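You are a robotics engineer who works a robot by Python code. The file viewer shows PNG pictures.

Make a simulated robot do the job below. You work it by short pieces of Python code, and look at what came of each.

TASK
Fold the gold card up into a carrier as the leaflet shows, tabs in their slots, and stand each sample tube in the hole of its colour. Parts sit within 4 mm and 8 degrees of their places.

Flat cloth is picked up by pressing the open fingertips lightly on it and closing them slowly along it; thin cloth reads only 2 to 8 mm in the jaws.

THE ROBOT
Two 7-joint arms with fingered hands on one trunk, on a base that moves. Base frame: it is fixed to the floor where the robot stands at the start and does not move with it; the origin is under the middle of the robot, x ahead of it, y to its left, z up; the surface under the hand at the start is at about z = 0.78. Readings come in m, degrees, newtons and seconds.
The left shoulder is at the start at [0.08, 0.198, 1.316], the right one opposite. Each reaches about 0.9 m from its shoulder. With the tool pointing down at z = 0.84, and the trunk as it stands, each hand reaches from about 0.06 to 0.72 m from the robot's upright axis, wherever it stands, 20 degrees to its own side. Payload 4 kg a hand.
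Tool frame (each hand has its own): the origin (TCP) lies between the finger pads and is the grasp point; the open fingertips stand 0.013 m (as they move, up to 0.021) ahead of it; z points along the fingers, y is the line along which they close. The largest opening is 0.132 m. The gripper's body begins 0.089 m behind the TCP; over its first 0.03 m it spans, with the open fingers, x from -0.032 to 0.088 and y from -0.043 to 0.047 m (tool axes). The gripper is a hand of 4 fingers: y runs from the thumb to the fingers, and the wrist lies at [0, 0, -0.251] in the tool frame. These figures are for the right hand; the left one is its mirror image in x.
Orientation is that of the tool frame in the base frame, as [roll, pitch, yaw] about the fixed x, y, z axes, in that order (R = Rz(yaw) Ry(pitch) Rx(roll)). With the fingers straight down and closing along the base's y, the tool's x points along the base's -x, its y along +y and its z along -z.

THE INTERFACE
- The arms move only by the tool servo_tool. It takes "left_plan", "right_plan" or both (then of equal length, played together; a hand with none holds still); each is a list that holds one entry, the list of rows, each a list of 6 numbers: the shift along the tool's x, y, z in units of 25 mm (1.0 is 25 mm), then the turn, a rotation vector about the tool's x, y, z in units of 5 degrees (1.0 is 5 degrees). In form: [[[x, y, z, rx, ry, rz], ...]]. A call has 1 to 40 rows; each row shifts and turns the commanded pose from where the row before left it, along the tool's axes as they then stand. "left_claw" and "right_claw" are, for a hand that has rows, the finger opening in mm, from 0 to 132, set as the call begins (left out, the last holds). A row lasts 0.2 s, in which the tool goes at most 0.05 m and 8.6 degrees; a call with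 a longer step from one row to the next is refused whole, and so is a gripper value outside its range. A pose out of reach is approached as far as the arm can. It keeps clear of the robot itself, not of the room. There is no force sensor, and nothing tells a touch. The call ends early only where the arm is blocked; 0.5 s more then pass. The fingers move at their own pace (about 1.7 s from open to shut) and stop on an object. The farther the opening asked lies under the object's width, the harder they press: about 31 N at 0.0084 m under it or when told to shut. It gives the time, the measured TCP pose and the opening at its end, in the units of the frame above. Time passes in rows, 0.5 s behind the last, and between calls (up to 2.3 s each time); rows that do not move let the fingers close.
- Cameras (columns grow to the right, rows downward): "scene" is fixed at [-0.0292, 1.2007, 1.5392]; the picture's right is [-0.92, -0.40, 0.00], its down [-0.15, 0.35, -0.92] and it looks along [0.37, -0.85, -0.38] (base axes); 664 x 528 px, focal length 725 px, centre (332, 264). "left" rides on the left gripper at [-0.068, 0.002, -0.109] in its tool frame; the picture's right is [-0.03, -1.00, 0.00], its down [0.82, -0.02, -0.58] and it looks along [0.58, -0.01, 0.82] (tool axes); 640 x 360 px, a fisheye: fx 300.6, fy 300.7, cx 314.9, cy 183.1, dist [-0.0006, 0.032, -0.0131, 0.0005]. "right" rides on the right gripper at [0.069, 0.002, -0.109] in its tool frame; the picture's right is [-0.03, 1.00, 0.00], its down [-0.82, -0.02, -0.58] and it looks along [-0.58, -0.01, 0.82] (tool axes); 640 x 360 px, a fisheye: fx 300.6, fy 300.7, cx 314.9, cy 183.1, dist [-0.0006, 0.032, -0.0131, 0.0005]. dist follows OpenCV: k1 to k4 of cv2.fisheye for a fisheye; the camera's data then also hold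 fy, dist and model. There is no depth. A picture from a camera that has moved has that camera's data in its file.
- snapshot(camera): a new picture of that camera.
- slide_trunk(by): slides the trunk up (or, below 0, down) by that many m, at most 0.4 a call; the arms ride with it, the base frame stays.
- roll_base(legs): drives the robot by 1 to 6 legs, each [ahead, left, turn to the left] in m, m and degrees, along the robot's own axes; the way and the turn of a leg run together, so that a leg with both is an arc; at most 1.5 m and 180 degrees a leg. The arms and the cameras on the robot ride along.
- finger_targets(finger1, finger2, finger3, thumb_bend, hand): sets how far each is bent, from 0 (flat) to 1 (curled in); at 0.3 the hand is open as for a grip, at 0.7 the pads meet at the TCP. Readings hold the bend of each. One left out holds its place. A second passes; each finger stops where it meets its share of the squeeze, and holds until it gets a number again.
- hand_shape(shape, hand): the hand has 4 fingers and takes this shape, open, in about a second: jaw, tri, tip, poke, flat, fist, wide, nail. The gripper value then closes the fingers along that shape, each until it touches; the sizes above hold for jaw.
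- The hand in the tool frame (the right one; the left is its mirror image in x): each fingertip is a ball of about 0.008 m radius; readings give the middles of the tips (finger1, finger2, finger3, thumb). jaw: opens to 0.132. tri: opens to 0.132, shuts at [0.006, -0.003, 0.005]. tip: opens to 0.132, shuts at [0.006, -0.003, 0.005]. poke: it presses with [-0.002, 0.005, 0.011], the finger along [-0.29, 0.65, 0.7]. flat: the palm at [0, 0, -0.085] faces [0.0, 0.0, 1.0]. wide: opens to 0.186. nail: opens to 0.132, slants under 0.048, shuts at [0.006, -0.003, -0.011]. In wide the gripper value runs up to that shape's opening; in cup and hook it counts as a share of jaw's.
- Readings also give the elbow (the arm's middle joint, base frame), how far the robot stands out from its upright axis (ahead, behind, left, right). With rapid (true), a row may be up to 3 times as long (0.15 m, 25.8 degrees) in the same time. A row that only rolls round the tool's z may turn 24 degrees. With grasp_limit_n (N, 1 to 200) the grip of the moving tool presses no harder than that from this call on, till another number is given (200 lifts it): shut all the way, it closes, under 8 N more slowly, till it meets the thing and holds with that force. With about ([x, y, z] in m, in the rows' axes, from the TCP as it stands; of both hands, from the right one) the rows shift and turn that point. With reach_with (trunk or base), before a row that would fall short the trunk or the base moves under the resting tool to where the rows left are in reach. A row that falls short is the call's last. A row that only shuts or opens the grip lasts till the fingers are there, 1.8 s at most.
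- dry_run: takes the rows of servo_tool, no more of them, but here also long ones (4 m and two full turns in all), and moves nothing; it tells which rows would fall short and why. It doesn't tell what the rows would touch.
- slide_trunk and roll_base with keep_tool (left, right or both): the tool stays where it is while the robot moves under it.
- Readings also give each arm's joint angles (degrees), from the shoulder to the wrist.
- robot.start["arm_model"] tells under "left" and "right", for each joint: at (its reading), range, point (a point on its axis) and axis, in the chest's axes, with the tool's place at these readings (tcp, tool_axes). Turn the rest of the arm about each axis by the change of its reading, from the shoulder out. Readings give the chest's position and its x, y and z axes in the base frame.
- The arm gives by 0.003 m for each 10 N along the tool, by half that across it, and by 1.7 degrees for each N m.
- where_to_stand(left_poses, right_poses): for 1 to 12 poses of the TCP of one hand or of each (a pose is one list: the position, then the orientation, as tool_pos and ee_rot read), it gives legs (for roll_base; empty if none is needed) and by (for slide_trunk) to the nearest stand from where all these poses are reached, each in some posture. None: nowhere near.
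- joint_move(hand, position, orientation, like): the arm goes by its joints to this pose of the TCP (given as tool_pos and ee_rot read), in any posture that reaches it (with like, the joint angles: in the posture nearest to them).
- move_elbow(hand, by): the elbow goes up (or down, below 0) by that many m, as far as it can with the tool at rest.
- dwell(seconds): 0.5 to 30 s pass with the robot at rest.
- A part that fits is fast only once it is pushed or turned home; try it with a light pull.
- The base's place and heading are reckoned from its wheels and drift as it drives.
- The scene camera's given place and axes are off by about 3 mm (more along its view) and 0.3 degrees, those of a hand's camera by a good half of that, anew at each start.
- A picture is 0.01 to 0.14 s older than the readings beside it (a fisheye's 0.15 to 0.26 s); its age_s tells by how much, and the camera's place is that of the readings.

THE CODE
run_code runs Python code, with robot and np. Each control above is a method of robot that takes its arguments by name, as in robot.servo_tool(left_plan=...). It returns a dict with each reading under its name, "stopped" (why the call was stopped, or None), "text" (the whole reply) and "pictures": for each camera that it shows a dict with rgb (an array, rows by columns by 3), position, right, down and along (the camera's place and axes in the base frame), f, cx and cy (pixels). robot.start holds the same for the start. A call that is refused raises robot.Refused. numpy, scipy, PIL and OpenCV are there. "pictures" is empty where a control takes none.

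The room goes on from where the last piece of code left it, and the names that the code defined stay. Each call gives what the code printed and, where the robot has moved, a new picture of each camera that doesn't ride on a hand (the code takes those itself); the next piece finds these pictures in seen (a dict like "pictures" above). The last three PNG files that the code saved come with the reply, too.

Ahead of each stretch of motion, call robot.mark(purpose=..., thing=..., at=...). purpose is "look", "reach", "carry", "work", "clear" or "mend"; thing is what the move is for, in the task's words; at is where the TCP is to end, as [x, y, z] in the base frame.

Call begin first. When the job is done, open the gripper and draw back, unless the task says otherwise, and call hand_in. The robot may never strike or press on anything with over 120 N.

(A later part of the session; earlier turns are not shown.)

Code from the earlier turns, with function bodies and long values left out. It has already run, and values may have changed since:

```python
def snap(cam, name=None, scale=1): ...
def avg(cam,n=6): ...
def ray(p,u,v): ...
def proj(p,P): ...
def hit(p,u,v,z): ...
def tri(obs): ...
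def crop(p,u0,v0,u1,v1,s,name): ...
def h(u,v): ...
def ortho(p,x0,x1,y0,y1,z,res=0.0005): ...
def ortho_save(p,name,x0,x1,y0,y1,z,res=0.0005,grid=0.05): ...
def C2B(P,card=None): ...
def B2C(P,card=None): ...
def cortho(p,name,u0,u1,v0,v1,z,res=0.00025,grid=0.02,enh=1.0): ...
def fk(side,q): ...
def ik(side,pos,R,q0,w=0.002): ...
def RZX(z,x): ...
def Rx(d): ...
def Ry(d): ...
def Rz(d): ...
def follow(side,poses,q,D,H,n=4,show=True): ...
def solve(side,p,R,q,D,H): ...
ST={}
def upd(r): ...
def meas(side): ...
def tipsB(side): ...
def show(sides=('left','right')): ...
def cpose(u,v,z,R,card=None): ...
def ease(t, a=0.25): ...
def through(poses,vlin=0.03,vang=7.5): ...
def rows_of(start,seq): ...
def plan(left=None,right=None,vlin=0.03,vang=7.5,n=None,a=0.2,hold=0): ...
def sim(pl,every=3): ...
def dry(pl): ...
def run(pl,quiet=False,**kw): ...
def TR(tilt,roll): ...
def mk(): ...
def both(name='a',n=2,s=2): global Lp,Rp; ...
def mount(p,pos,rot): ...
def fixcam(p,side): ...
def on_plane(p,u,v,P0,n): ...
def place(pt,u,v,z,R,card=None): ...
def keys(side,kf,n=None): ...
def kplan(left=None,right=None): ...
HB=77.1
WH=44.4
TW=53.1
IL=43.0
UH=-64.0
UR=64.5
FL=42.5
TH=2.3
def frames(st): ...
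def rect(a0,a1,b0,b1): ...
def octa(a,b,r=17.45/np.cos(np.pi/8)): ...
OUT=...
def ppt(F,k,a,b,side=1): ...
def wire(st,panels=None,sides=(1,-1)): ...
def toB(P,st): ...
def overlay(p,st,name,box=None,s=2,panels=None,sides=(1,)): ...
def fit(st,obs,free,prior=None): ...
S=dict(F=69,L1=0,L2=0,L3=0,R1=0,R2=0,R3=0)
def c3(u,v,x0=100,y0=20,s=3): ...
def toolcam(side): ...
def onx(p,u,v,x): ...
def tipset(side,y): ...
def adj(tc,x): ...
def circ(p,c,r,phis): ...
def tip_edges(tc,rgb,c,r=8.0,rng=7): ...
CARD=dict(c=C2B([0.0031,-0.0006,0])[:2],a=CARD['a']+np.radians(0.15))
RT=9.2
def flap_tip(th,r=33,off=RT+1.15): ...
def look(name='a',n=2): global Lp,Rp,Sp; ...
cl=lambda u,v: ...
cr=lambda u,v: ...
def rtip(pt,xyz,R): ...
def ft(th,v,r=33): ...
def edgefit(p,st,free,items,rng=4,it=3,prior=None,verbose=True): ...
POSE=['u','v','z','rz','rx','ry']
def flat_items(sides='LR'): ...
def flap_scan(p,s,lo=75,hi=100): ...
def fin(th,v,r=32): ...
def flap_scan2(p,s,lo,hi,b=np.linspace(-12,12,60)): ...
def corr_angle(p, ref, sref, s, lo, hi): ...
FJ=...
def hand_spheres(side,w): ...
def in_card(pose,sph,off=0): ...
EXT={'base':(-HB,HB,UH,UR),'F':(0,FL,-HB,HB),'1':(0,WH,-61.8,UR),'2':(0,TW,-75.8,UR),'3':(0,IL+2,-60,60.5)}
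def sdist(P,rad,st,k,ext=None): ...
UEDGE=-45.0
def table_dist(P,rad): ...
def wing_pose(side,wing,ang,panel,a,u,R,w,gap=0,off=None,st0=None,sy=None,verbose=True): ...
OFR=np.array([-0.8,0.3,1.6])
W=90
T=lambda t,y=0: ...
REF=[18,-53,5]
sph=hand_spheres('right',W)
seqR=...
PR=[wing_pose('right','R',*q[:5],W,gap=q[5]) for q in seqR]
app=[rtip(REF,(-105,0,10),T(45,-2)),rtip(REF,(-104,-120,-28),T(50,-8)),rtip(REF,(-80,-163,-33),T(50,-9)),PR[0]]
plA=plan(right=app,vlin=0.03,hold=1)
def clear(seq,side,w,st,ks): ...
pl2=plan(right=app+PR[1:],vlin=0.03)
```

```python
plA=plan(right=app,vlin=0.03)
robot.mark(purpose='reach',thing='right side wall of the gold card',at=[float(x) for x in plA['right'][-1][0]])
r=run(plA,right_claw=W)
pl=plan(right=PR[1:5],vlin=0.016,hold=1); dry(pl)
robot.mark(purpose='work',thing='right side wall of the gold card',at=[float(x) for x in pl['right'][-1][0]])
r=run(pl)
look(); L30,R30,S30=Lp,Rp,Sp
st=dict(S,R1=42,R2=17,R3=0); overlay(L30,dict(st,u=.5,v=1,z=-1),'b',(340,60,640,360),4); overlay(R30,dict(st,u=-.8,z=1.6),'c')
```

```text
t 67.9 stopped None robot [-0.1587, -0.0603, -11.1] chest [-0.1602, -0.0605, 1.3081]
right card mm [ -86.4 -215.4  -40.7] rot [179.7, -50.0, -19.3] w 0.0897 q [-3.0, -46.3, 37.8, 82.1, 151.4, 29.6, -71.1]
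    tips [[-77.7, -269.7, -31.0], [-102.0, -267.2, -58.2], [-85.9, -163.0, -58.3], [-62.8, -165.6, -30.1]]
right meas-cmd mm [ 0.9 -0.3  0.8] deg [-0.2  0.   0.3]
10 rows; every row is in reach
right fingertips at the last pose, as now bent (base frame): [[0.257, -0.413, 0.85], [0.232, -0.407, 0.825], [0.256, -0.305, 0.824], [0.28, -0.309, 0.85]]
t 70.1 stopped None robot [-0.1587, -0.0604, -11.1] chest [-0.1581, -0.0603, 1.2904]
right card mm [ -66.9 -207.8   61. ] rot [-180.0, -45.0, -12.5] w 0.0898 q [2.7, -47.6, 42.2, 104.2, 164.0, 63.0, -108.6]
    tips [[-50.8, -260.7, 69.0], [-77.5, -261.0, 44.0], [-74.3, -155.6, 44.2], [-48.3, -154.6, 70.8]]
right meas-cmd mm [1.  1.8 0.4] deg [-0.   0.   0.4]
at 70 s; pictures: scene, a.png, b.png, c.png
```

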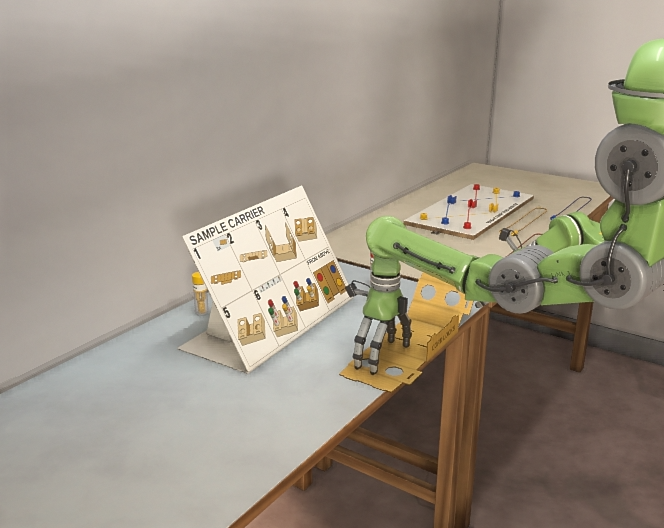

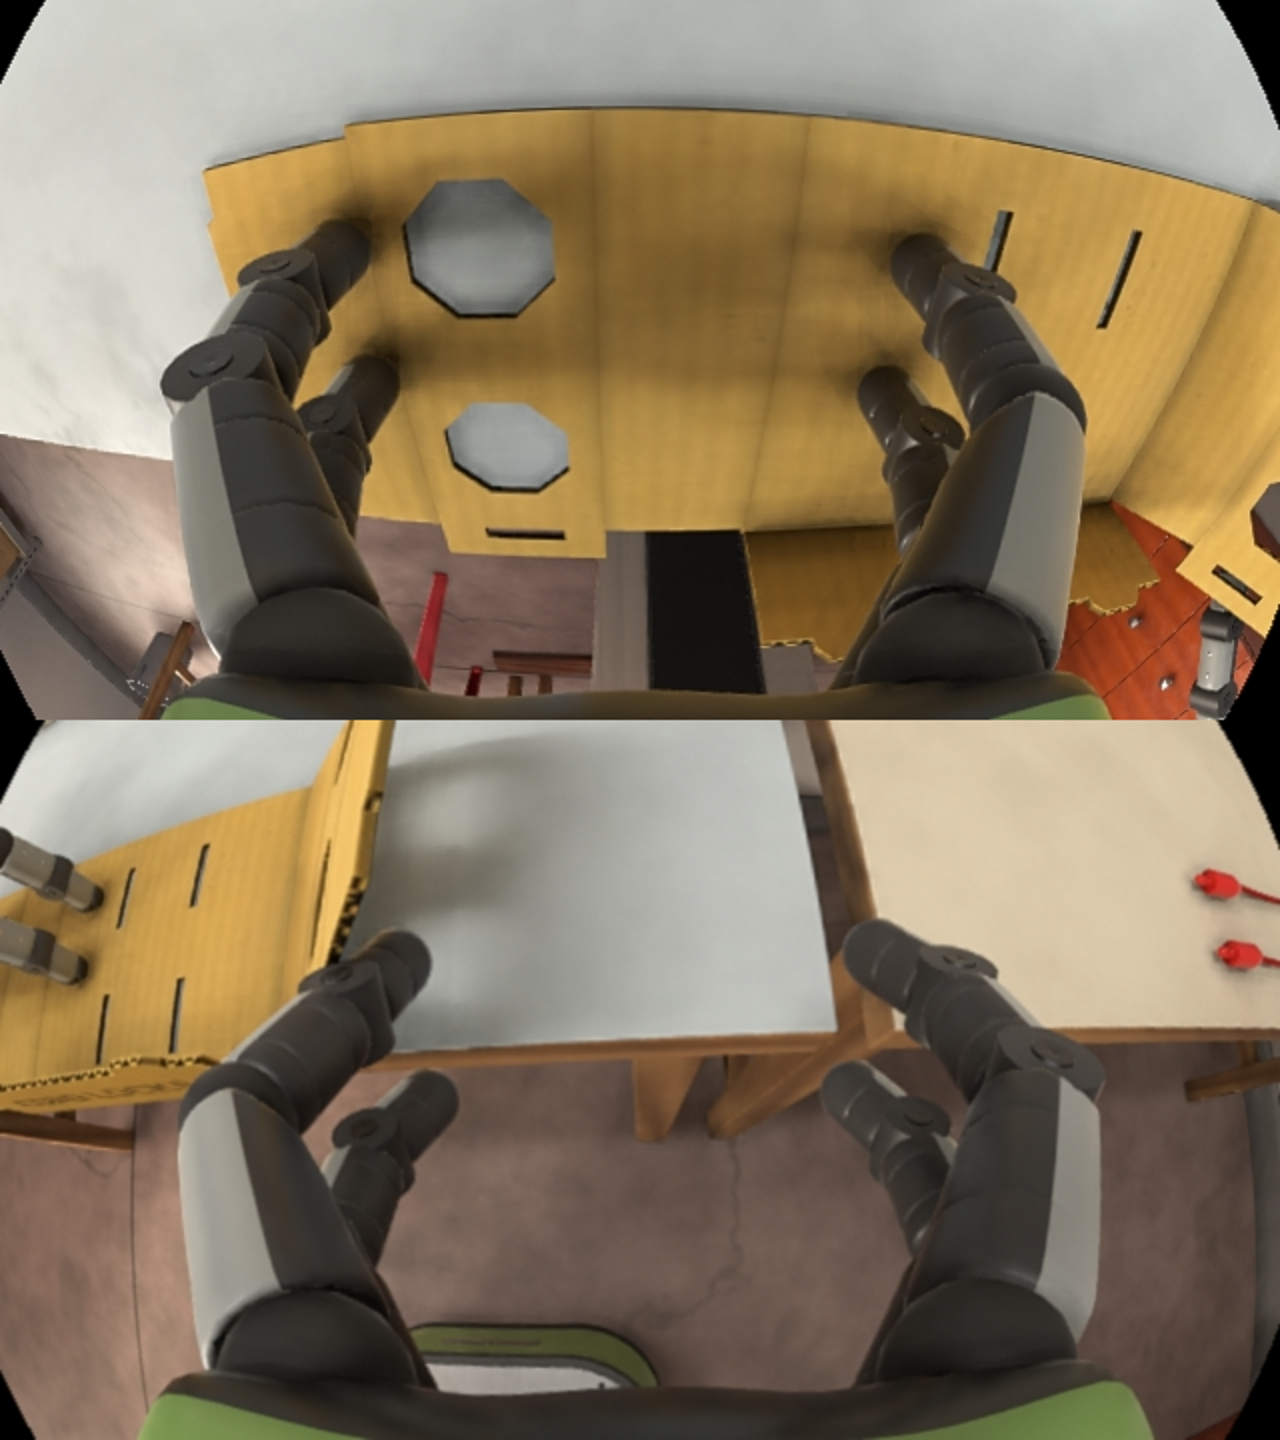

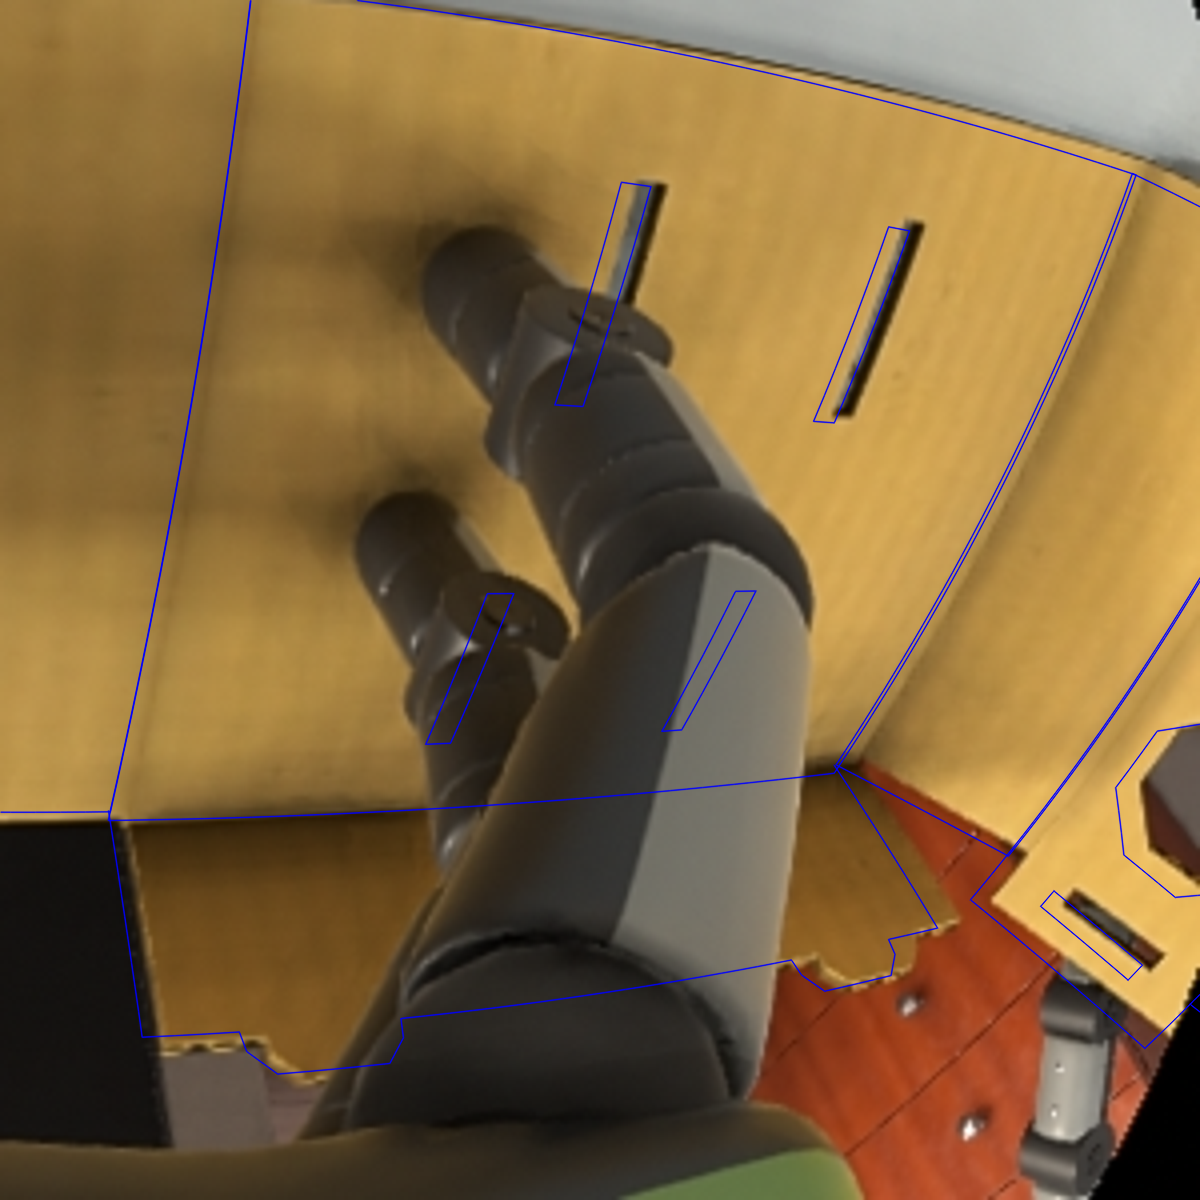

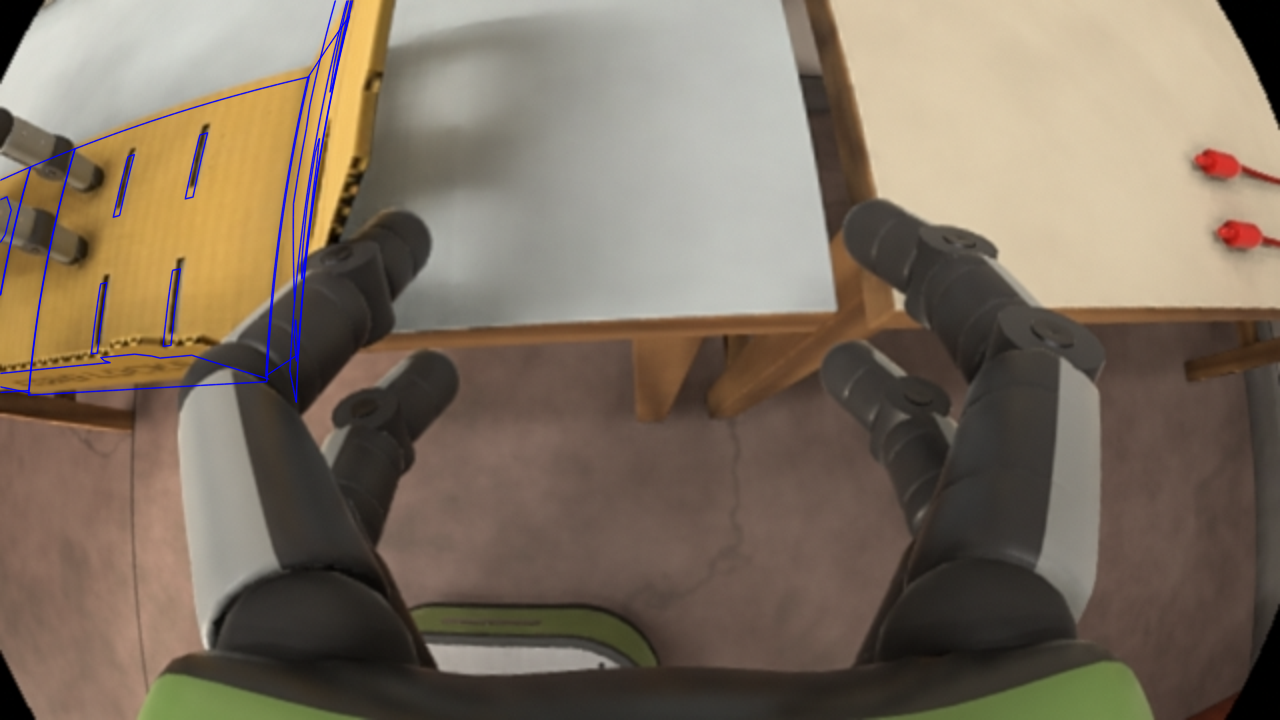

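```python
def base_items(): return [('base',p,1) for p in OUT['base'][1:]]+[('base',[(-HB,UR),(HB,UR)],1)]
st=dict(S,R1=42,R2=12,R3=0,u=1.5,v=-1,z=-1,rz=1.0)
sl=edgefit(L30,st,POSE,flat_items('L'),rng=6)
sl=fit(sl,[(L30,'R2',0,-75.8,1,340+992/4,60+901/4),(L30,'R2',13,-61.4,1,340+1074/4,60+888/4),(L30,'R2',38.9,-66.2,1,340+1152/4,60+972/4),(L30,'R1',WH,-61.8,1,340+1027/4,60+854/4)],['R1','R2'])
overlay(L30,sl,'b',(340,60,640,360),4)
sr=edgefit(R30,dict(sl,z=1.6),['u','v','z','rz'],base_items(),rng=5)
overlay(R30,sr,'c',(0,0,260,230),5,sides=(1,-1))
crop(S30,380,240,500,380,8,'a'); show()
```

```text
{'u': 2.07, 'v': -0.71, 'z': 0.65, 'rz': 1.18, 'rx': 0.17, 'ry': -0.12} n 253 med px 0.26
{'R1': 46.64, 'R2': 8.57} rms px 0.29
{'u': 3.27, 'v': -1.77, 'z': 1.91, 'rz': 1.38} n 139 med px 0.23
t 70.1 stopped None robot [-0.1587, -0.0604, -11.1] chest [-0.1581, -0.0603, 1.2904]
left card mm [ 17.5 113.7  16.7] rot [179.9, 0.1, 169.2] w 0.1159 q [-10.5, 2.3, 53.0, 39.6, 141.0, 116.3, -118.0]
    tips [[36.0, 179.9, 11.8], [-0.3, 180.6, 12.1], [-0.1, 46.1, 11.0], [35.7, 47.9, 12.1]]
right card mm [ -66.9 -207.8   61. ] rot [-180.0, -45.0, -12.5] w 0.0898 q [2.7, -47.6, 42.2, 104.2, 164.0, 63.0, -108.6]
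    tips [[-50.8, -260.7, 69.0], [-77.5, -261.0, 44.0], [-74.3, -155.6, 44.2], [-48.3, -154.6, 70.8]]
at 70 s; pictures: b.png, c.png, a.png
```

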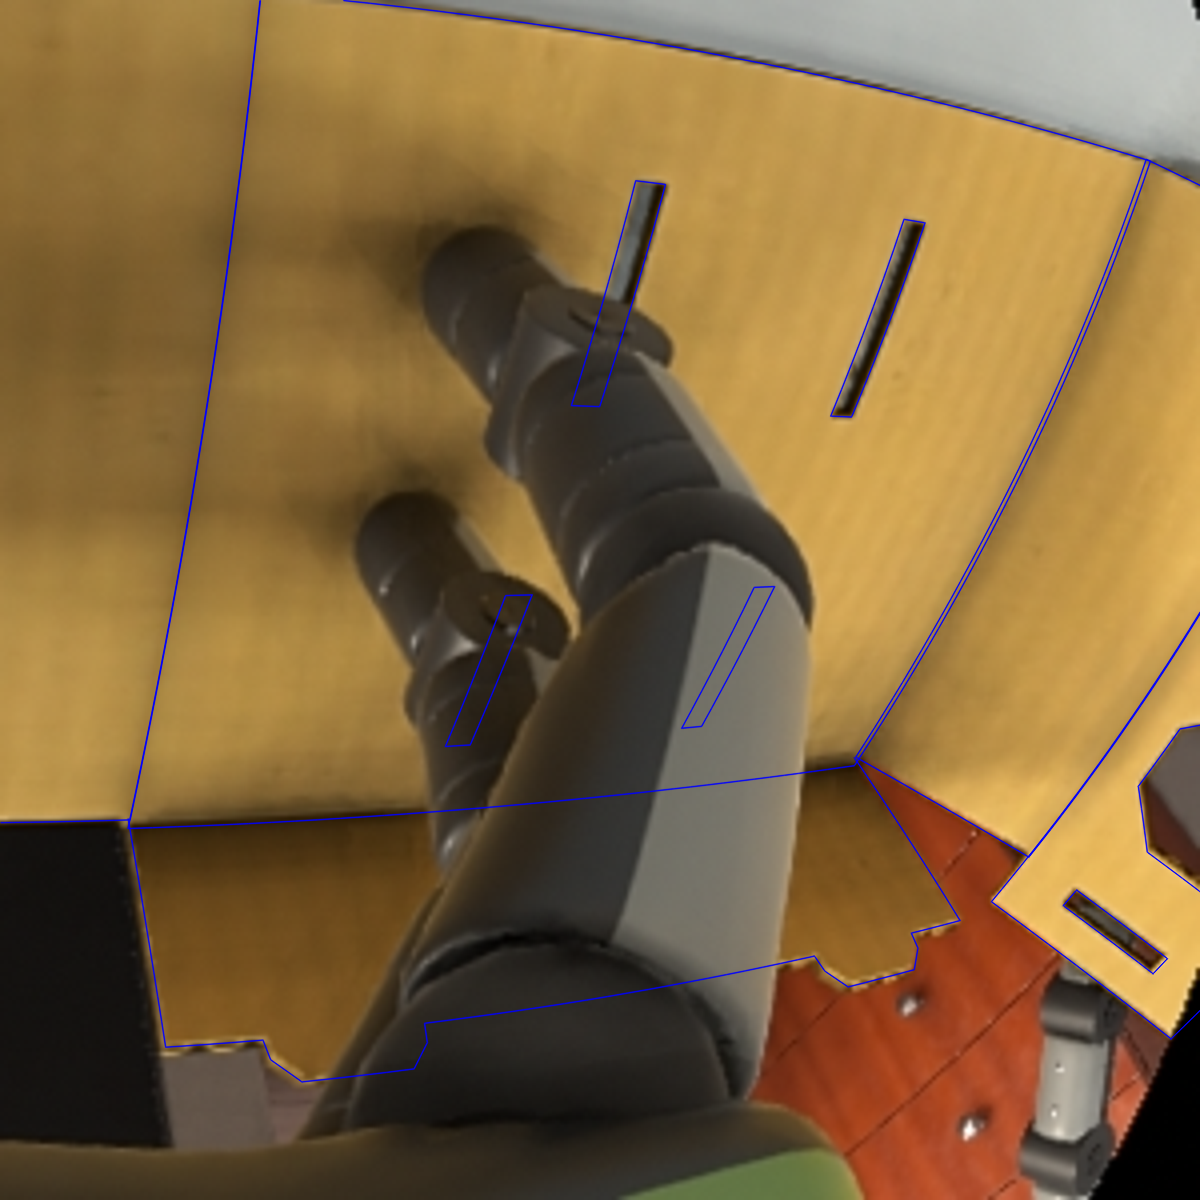

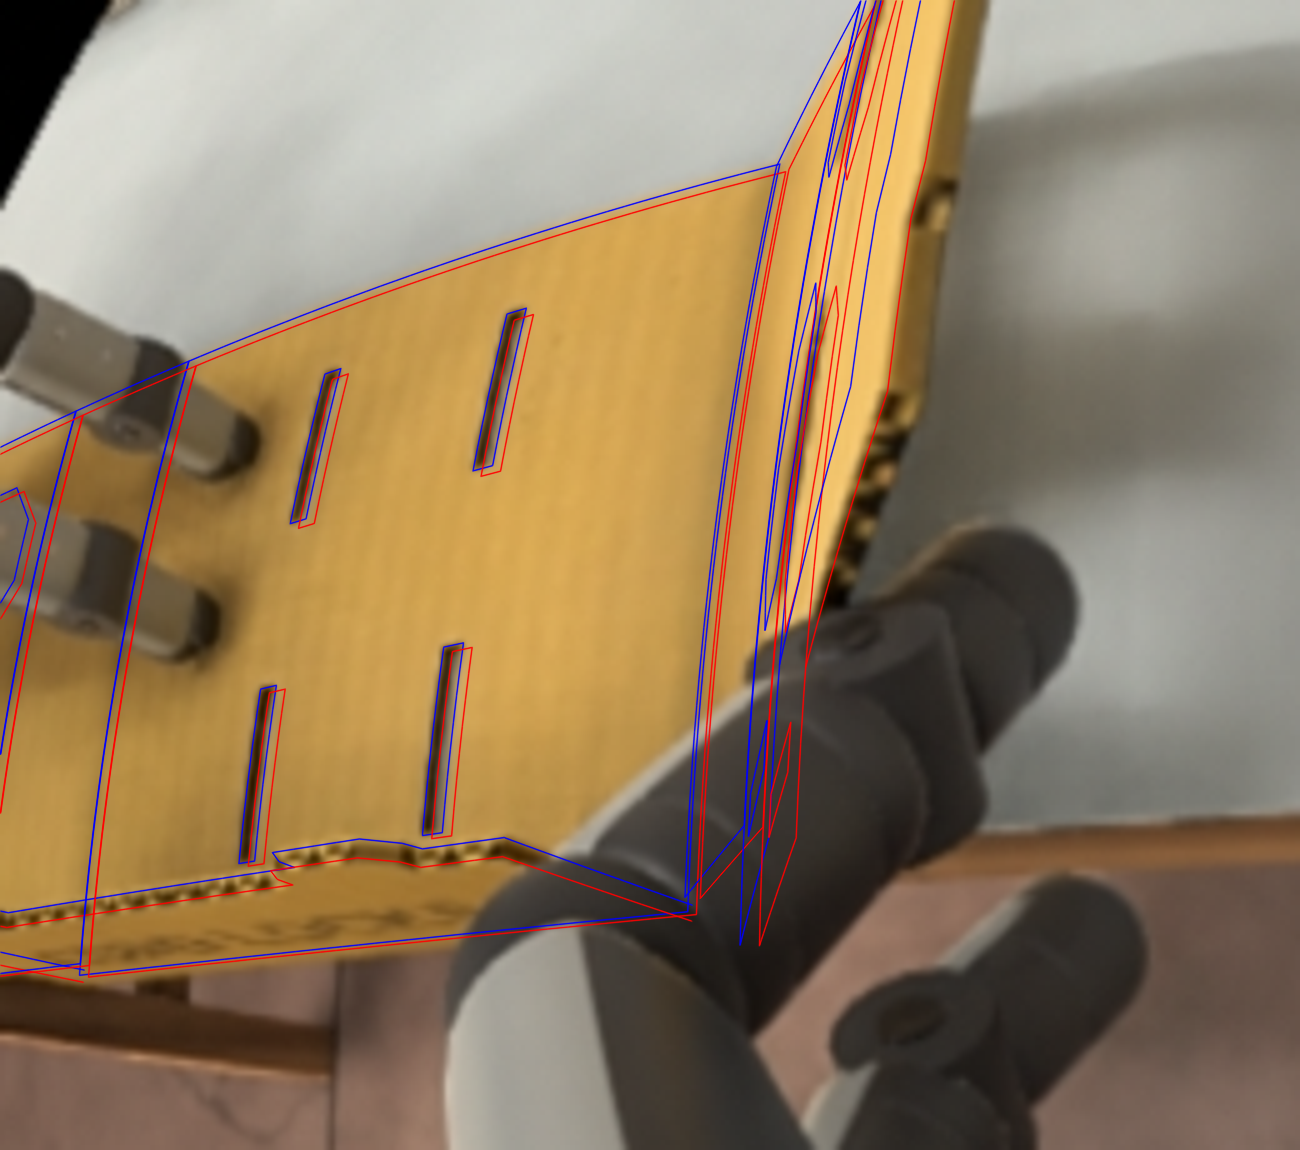

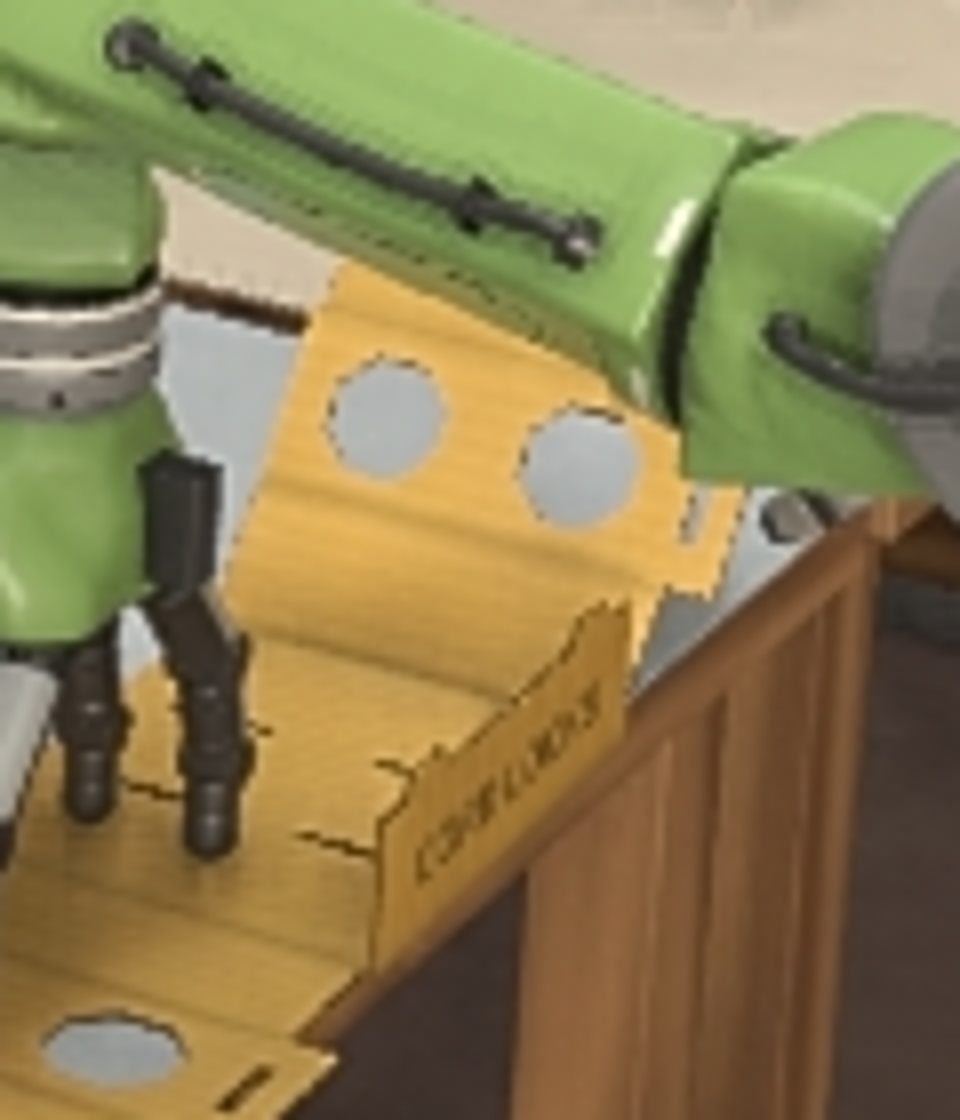

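```python
def shift_card(u,v,rz):
    global CARD
    CARD=dict(c=C2B([u/1000,v/1000,0])[:2],a=CARD['a']+np.radians(rz))
shift_card(2.6,-1.2,1.25); OFR=np.array([0.6,-0.5,1.9]); UEDGE=-47
seqR=[((60,11,0),3,14,-51,T(41,-1),0),((74,12,1),3,25,-49,T(36,5),0),((84,14,3),3,33,-34,T(31,13),0),((94,15,4),3,37,-14,T(23,12),0),
      ((104,17,4),3,38,0,T(15,6),0),((104,32,6),3,36,10,T(8,1),0),((99,48,8),3,34,15,T(4),0),((94,68,10),3,32,17,T(2),0),((91,89,11),3,30,17,T(2),0)]
PR=[wing_pose('right','R',*q[:5],W,gap=q[5]) for q in seqR]
pl=plan(right=PR[:5],vlin=0.016,vang=5,hold=1); dry(pl); sim(pl,3)
```

```text
(60, 11, 0) tip [ -51. -138.   98.] touch panel 3 sph 24 at a=30 u=-67 | table 71 flap 57 hand 183 wing-other 116
(74, 12, 1) tip [ -49. -108.  121.] touch panel 3 sph 24 at a=45 u=-64 | table 93 flap 51 hand 160 wing-other 115
(84, 14, 3) tip [-34. -78. 133.] touch panel 3 sph 18 at a=33 u=-34 | table 104 flap 54 hand 133 wing-other 115
(94, 15, 4) tip [-14. -52. 134.] touch panel 3 sph 18 at a=37 u=-14 | table 110 flap 61 hand 107 wing-other 103
(104, 17, 4) tip [  0. -28. 129.] touch panel 3 sph 54 at a=28 u=-35 | table 110 flap 64 hand 82 wing-other 76
(104, 32, 6) tip [ 10.  -8. 115.] touch panel 3 sph 54 at a=32 u=-26 | table 100 flap 60 hand 60 wing-other 50
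(99, 48, 8) tip [ 15.  -0. 100.] touch panel 3 sph 54 at a=33 u=-21 | table 88 flap 53 hand 47 wing-other 36
(94, 68, 10) tip [17.  7. 78.] touch panel 3 sph 54 at a=32 u=-19 | table 67 flap 41 hand 33 wing-other 24
(91, 89, 11) tip [17.  8. 52.] touch panel 3 sph 54 at a=30 u=-19 | table 41 flap 34 hand 28 wing-other 20
15 rows; every row is in reach
right fingertips at the last pose, as now bent (base frame): [[0.35, -0.299, 0.91], [0.315, -0.297, 0.902], [0.322, -0.192, 0.901], [0.357, -0.193, 0.911]]
right 0 [   3.  -37.   25.  116.  162.   69. -111.] 0.0 0.0
right 3 [   0.  -35.   32.  116.  156.   86. -117.] 0.0 0.0
right 6 [  -3.  -30.   39.  111.  150.  105. -128.] 0.0 0.0
right 9 [  -9.  -19.   46.   96.  140.  123. -137.] 0.0 0.0
right 12 [ -15.  -10.   50.   82.  127.  136. -135.] 0.0 0.0
right 14 [ -15.   -9.   51.   80.  127.  136. -135.] 0.0 0.0
at 70 s; pictures: scene
```

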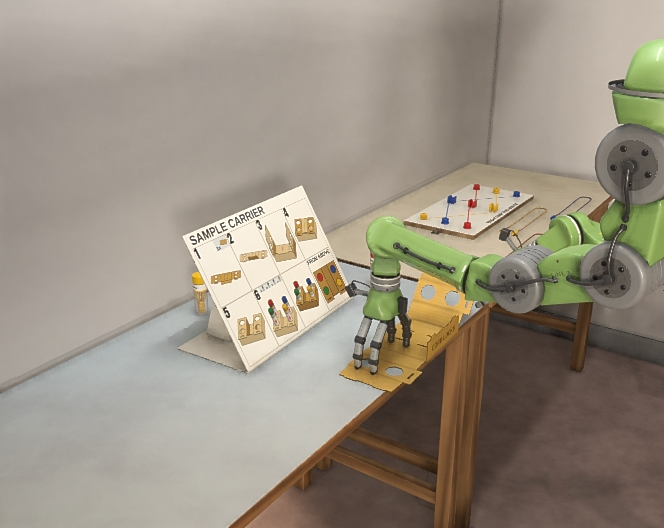

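```python
robot.mark(purpose='work',thing='right side wall of the gold card',at=[float(x) for x in pl['right'][-1][0]])
r=run(pl)
look(); L31,R31,S31=Lp,Rp,Sp
st=dict(S,R1=104,R2=17,R3=4,u=-.5,v=.5,z=.6)
sl=edgefit(L31,st,POSE,flat_items('L'),rng=6)
overlay(L31,sl,'b',(400,100,640,360),5); overlay(R31,dict(st,u=.6,v=-.5,z=1.9),'c')
```

```text
t 73.7 stopped None robot [-0.1587, -0.0604, -11.1] chest [-0.1587, -0.0599, 1.2913]
right card mm [-12.4 -81.9 131.1] rot [179.8, -15.1, -3.4] w 0.0889 q [-15.5, -18.5, 68.4, 66.3, 133.1, 126.3, -127.5]
    tips [[12.4, -131.9, 129.4], [-22.9, -136.8, 121.1], [-34.8, -32.3, 121.7], [1.4, -26.4, 130.8]]
right meas-cmd mm [0.  0.9 0.5] deg [-0.2 -0.1  0.1]
{'u': -0.34, 'v': 0.48, 'z': 0.51, 'rz': 0.01, 'rx': 0.23, 'ry': -0.18} n 252 med px 0.26
at 74 s; pictures: scene, a.png, b.png, c.png
```

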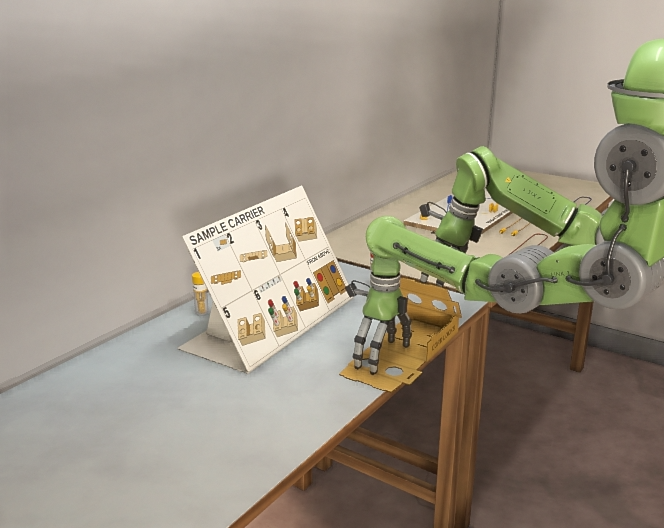

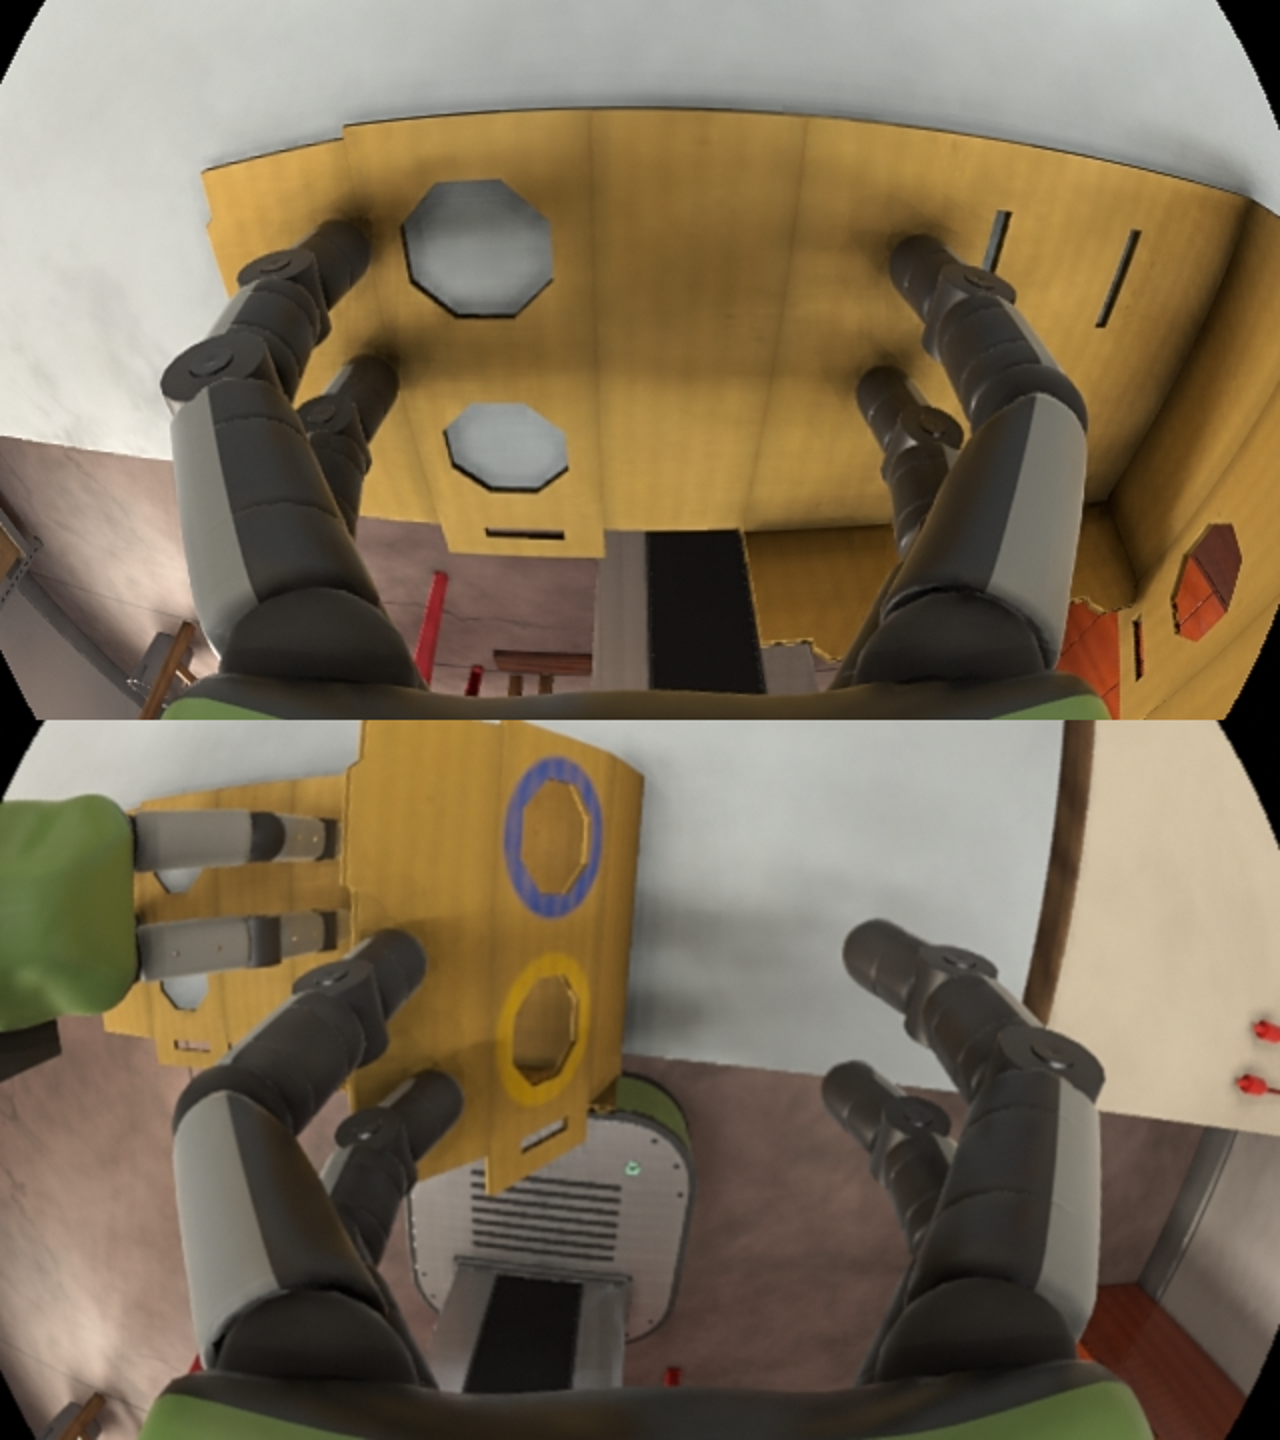

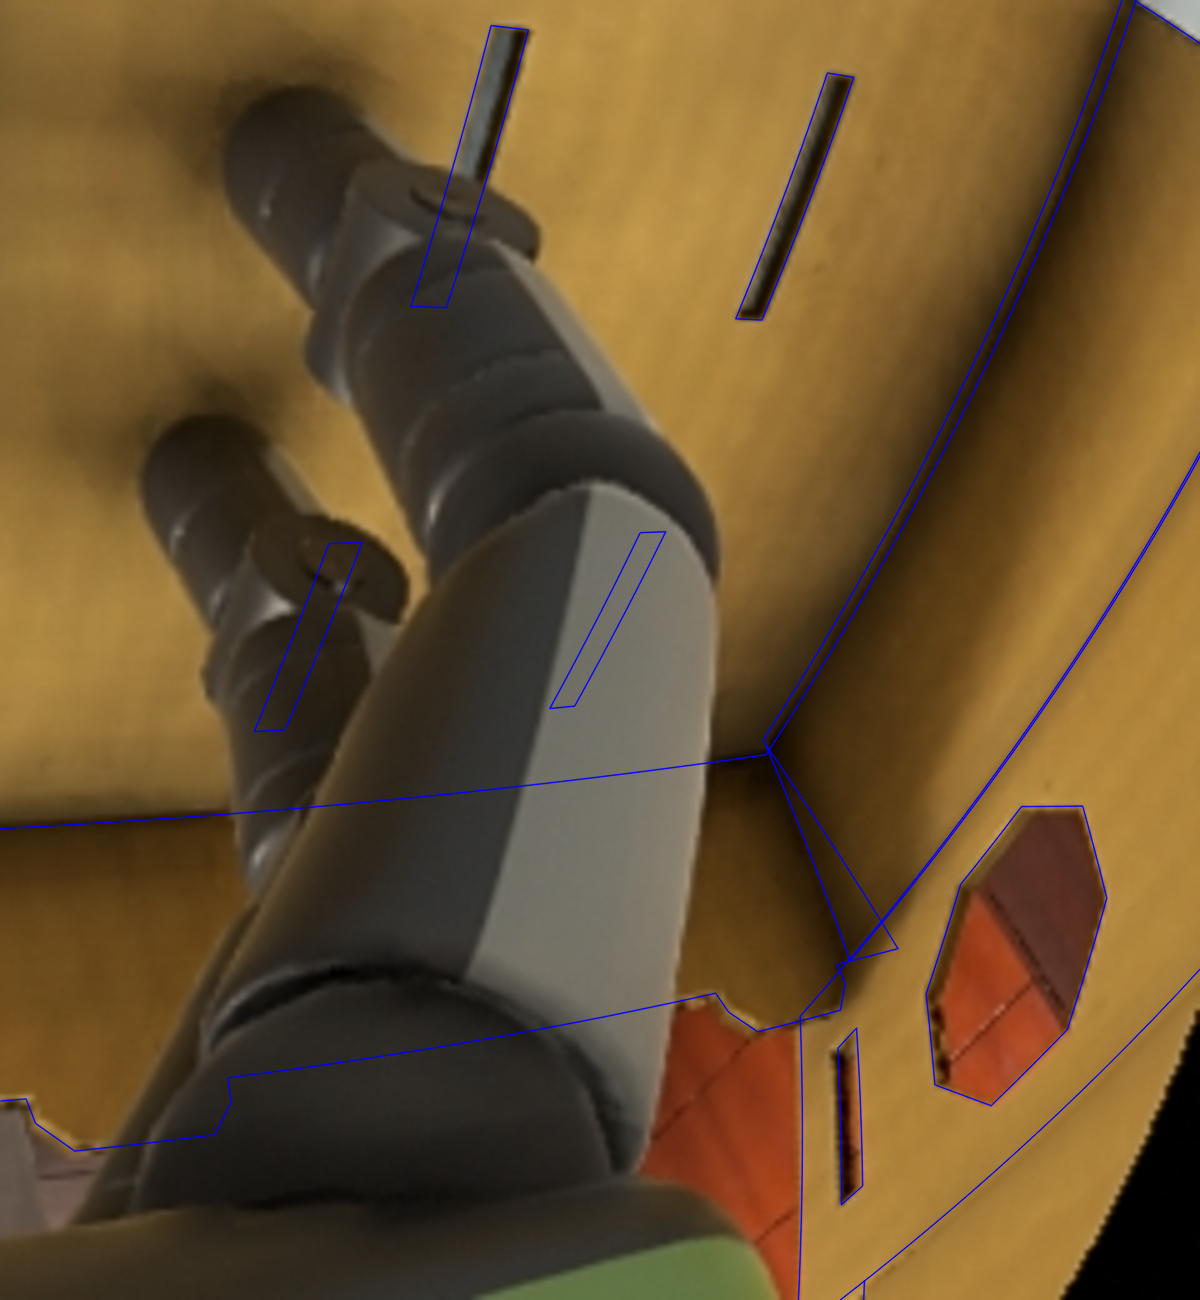

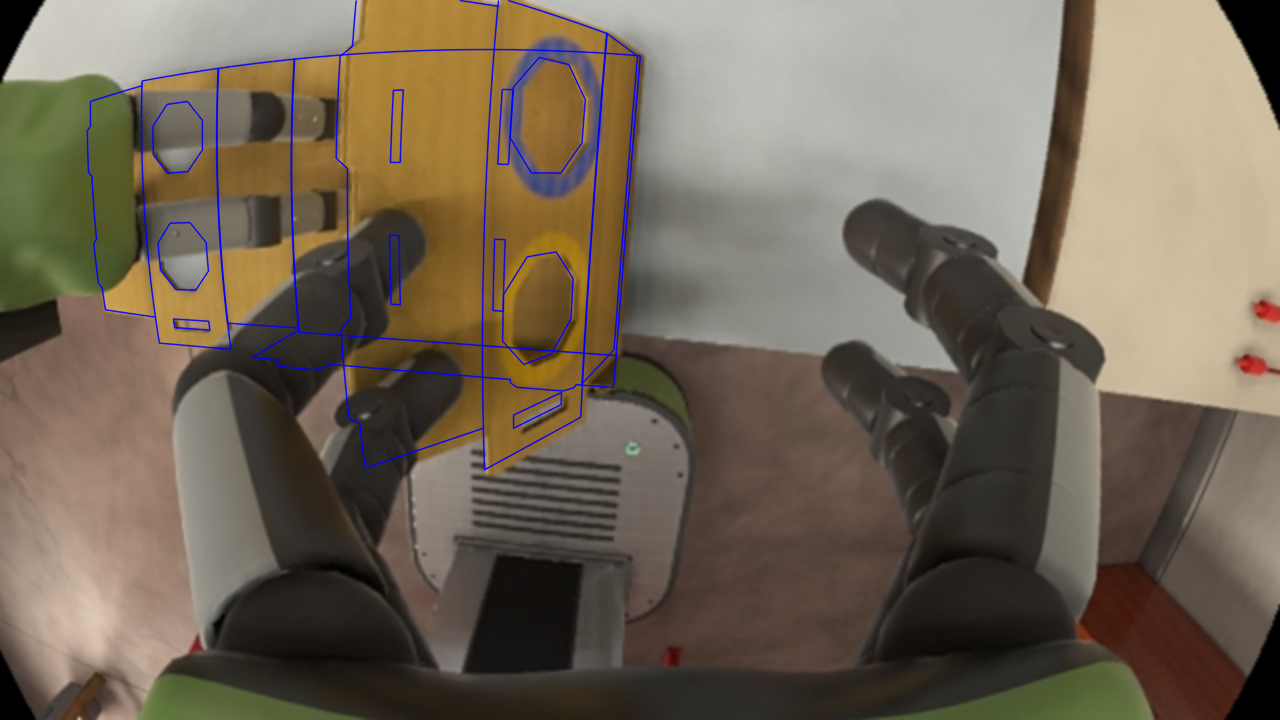

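```python
pl=plan(right=PR[5:7],vlin=0.009,vang=4,hold=2)
robot.mark(purpose='work',thing='right top of the gold card',at=[float(x) for x in PR[-1][0]])
r=run(pl)
look(); L32,R32,S32=Lp,Rp,Sp
st=dict(S,R1=99,R2=48,R3=8,u=-.5,v=.5,z=.6)
sl=edgefit(L32,st,POSE,flat_items('L'),rng=6)
overlay(L32,sl,'b',(480,200,640,360),7); overlay(R32,dict(st,u=.6,v=-.5,z=1.9),'c',(180,120,380,300),6,sides=(-1,))
```

```text
t 75.4 stopped None robot [-0.1587, -0.0604, -11.1] chest [-0.1586, -0.0601, 1.2913]
right card mm [ -2.5 -51.7 106.8] rot [-179.8, -3.9, -9.3] w 0.0902 q [-18.0, -3.4, 63.5, 49.4, 129.4, 133.9, -123.6]
    tips [[16.3, -104.0, 101.1], [-20.2, -105.3, 99.8], [-21.2, 2.8, 100.2], [16.2, 2.2, 103.1]]
right meas-cmd mm [0.2 2.  1.1] deg [0.2 0.1 0.3]
{'u': 0.31, 'v': 1.19, 'z': -0.95, 'rz': -0.01, 'rx': 0.14, 'ry': -0.17} n 251 med px 0.25
at 76 s; pictures: scene, a.png, b.png, c.png
```

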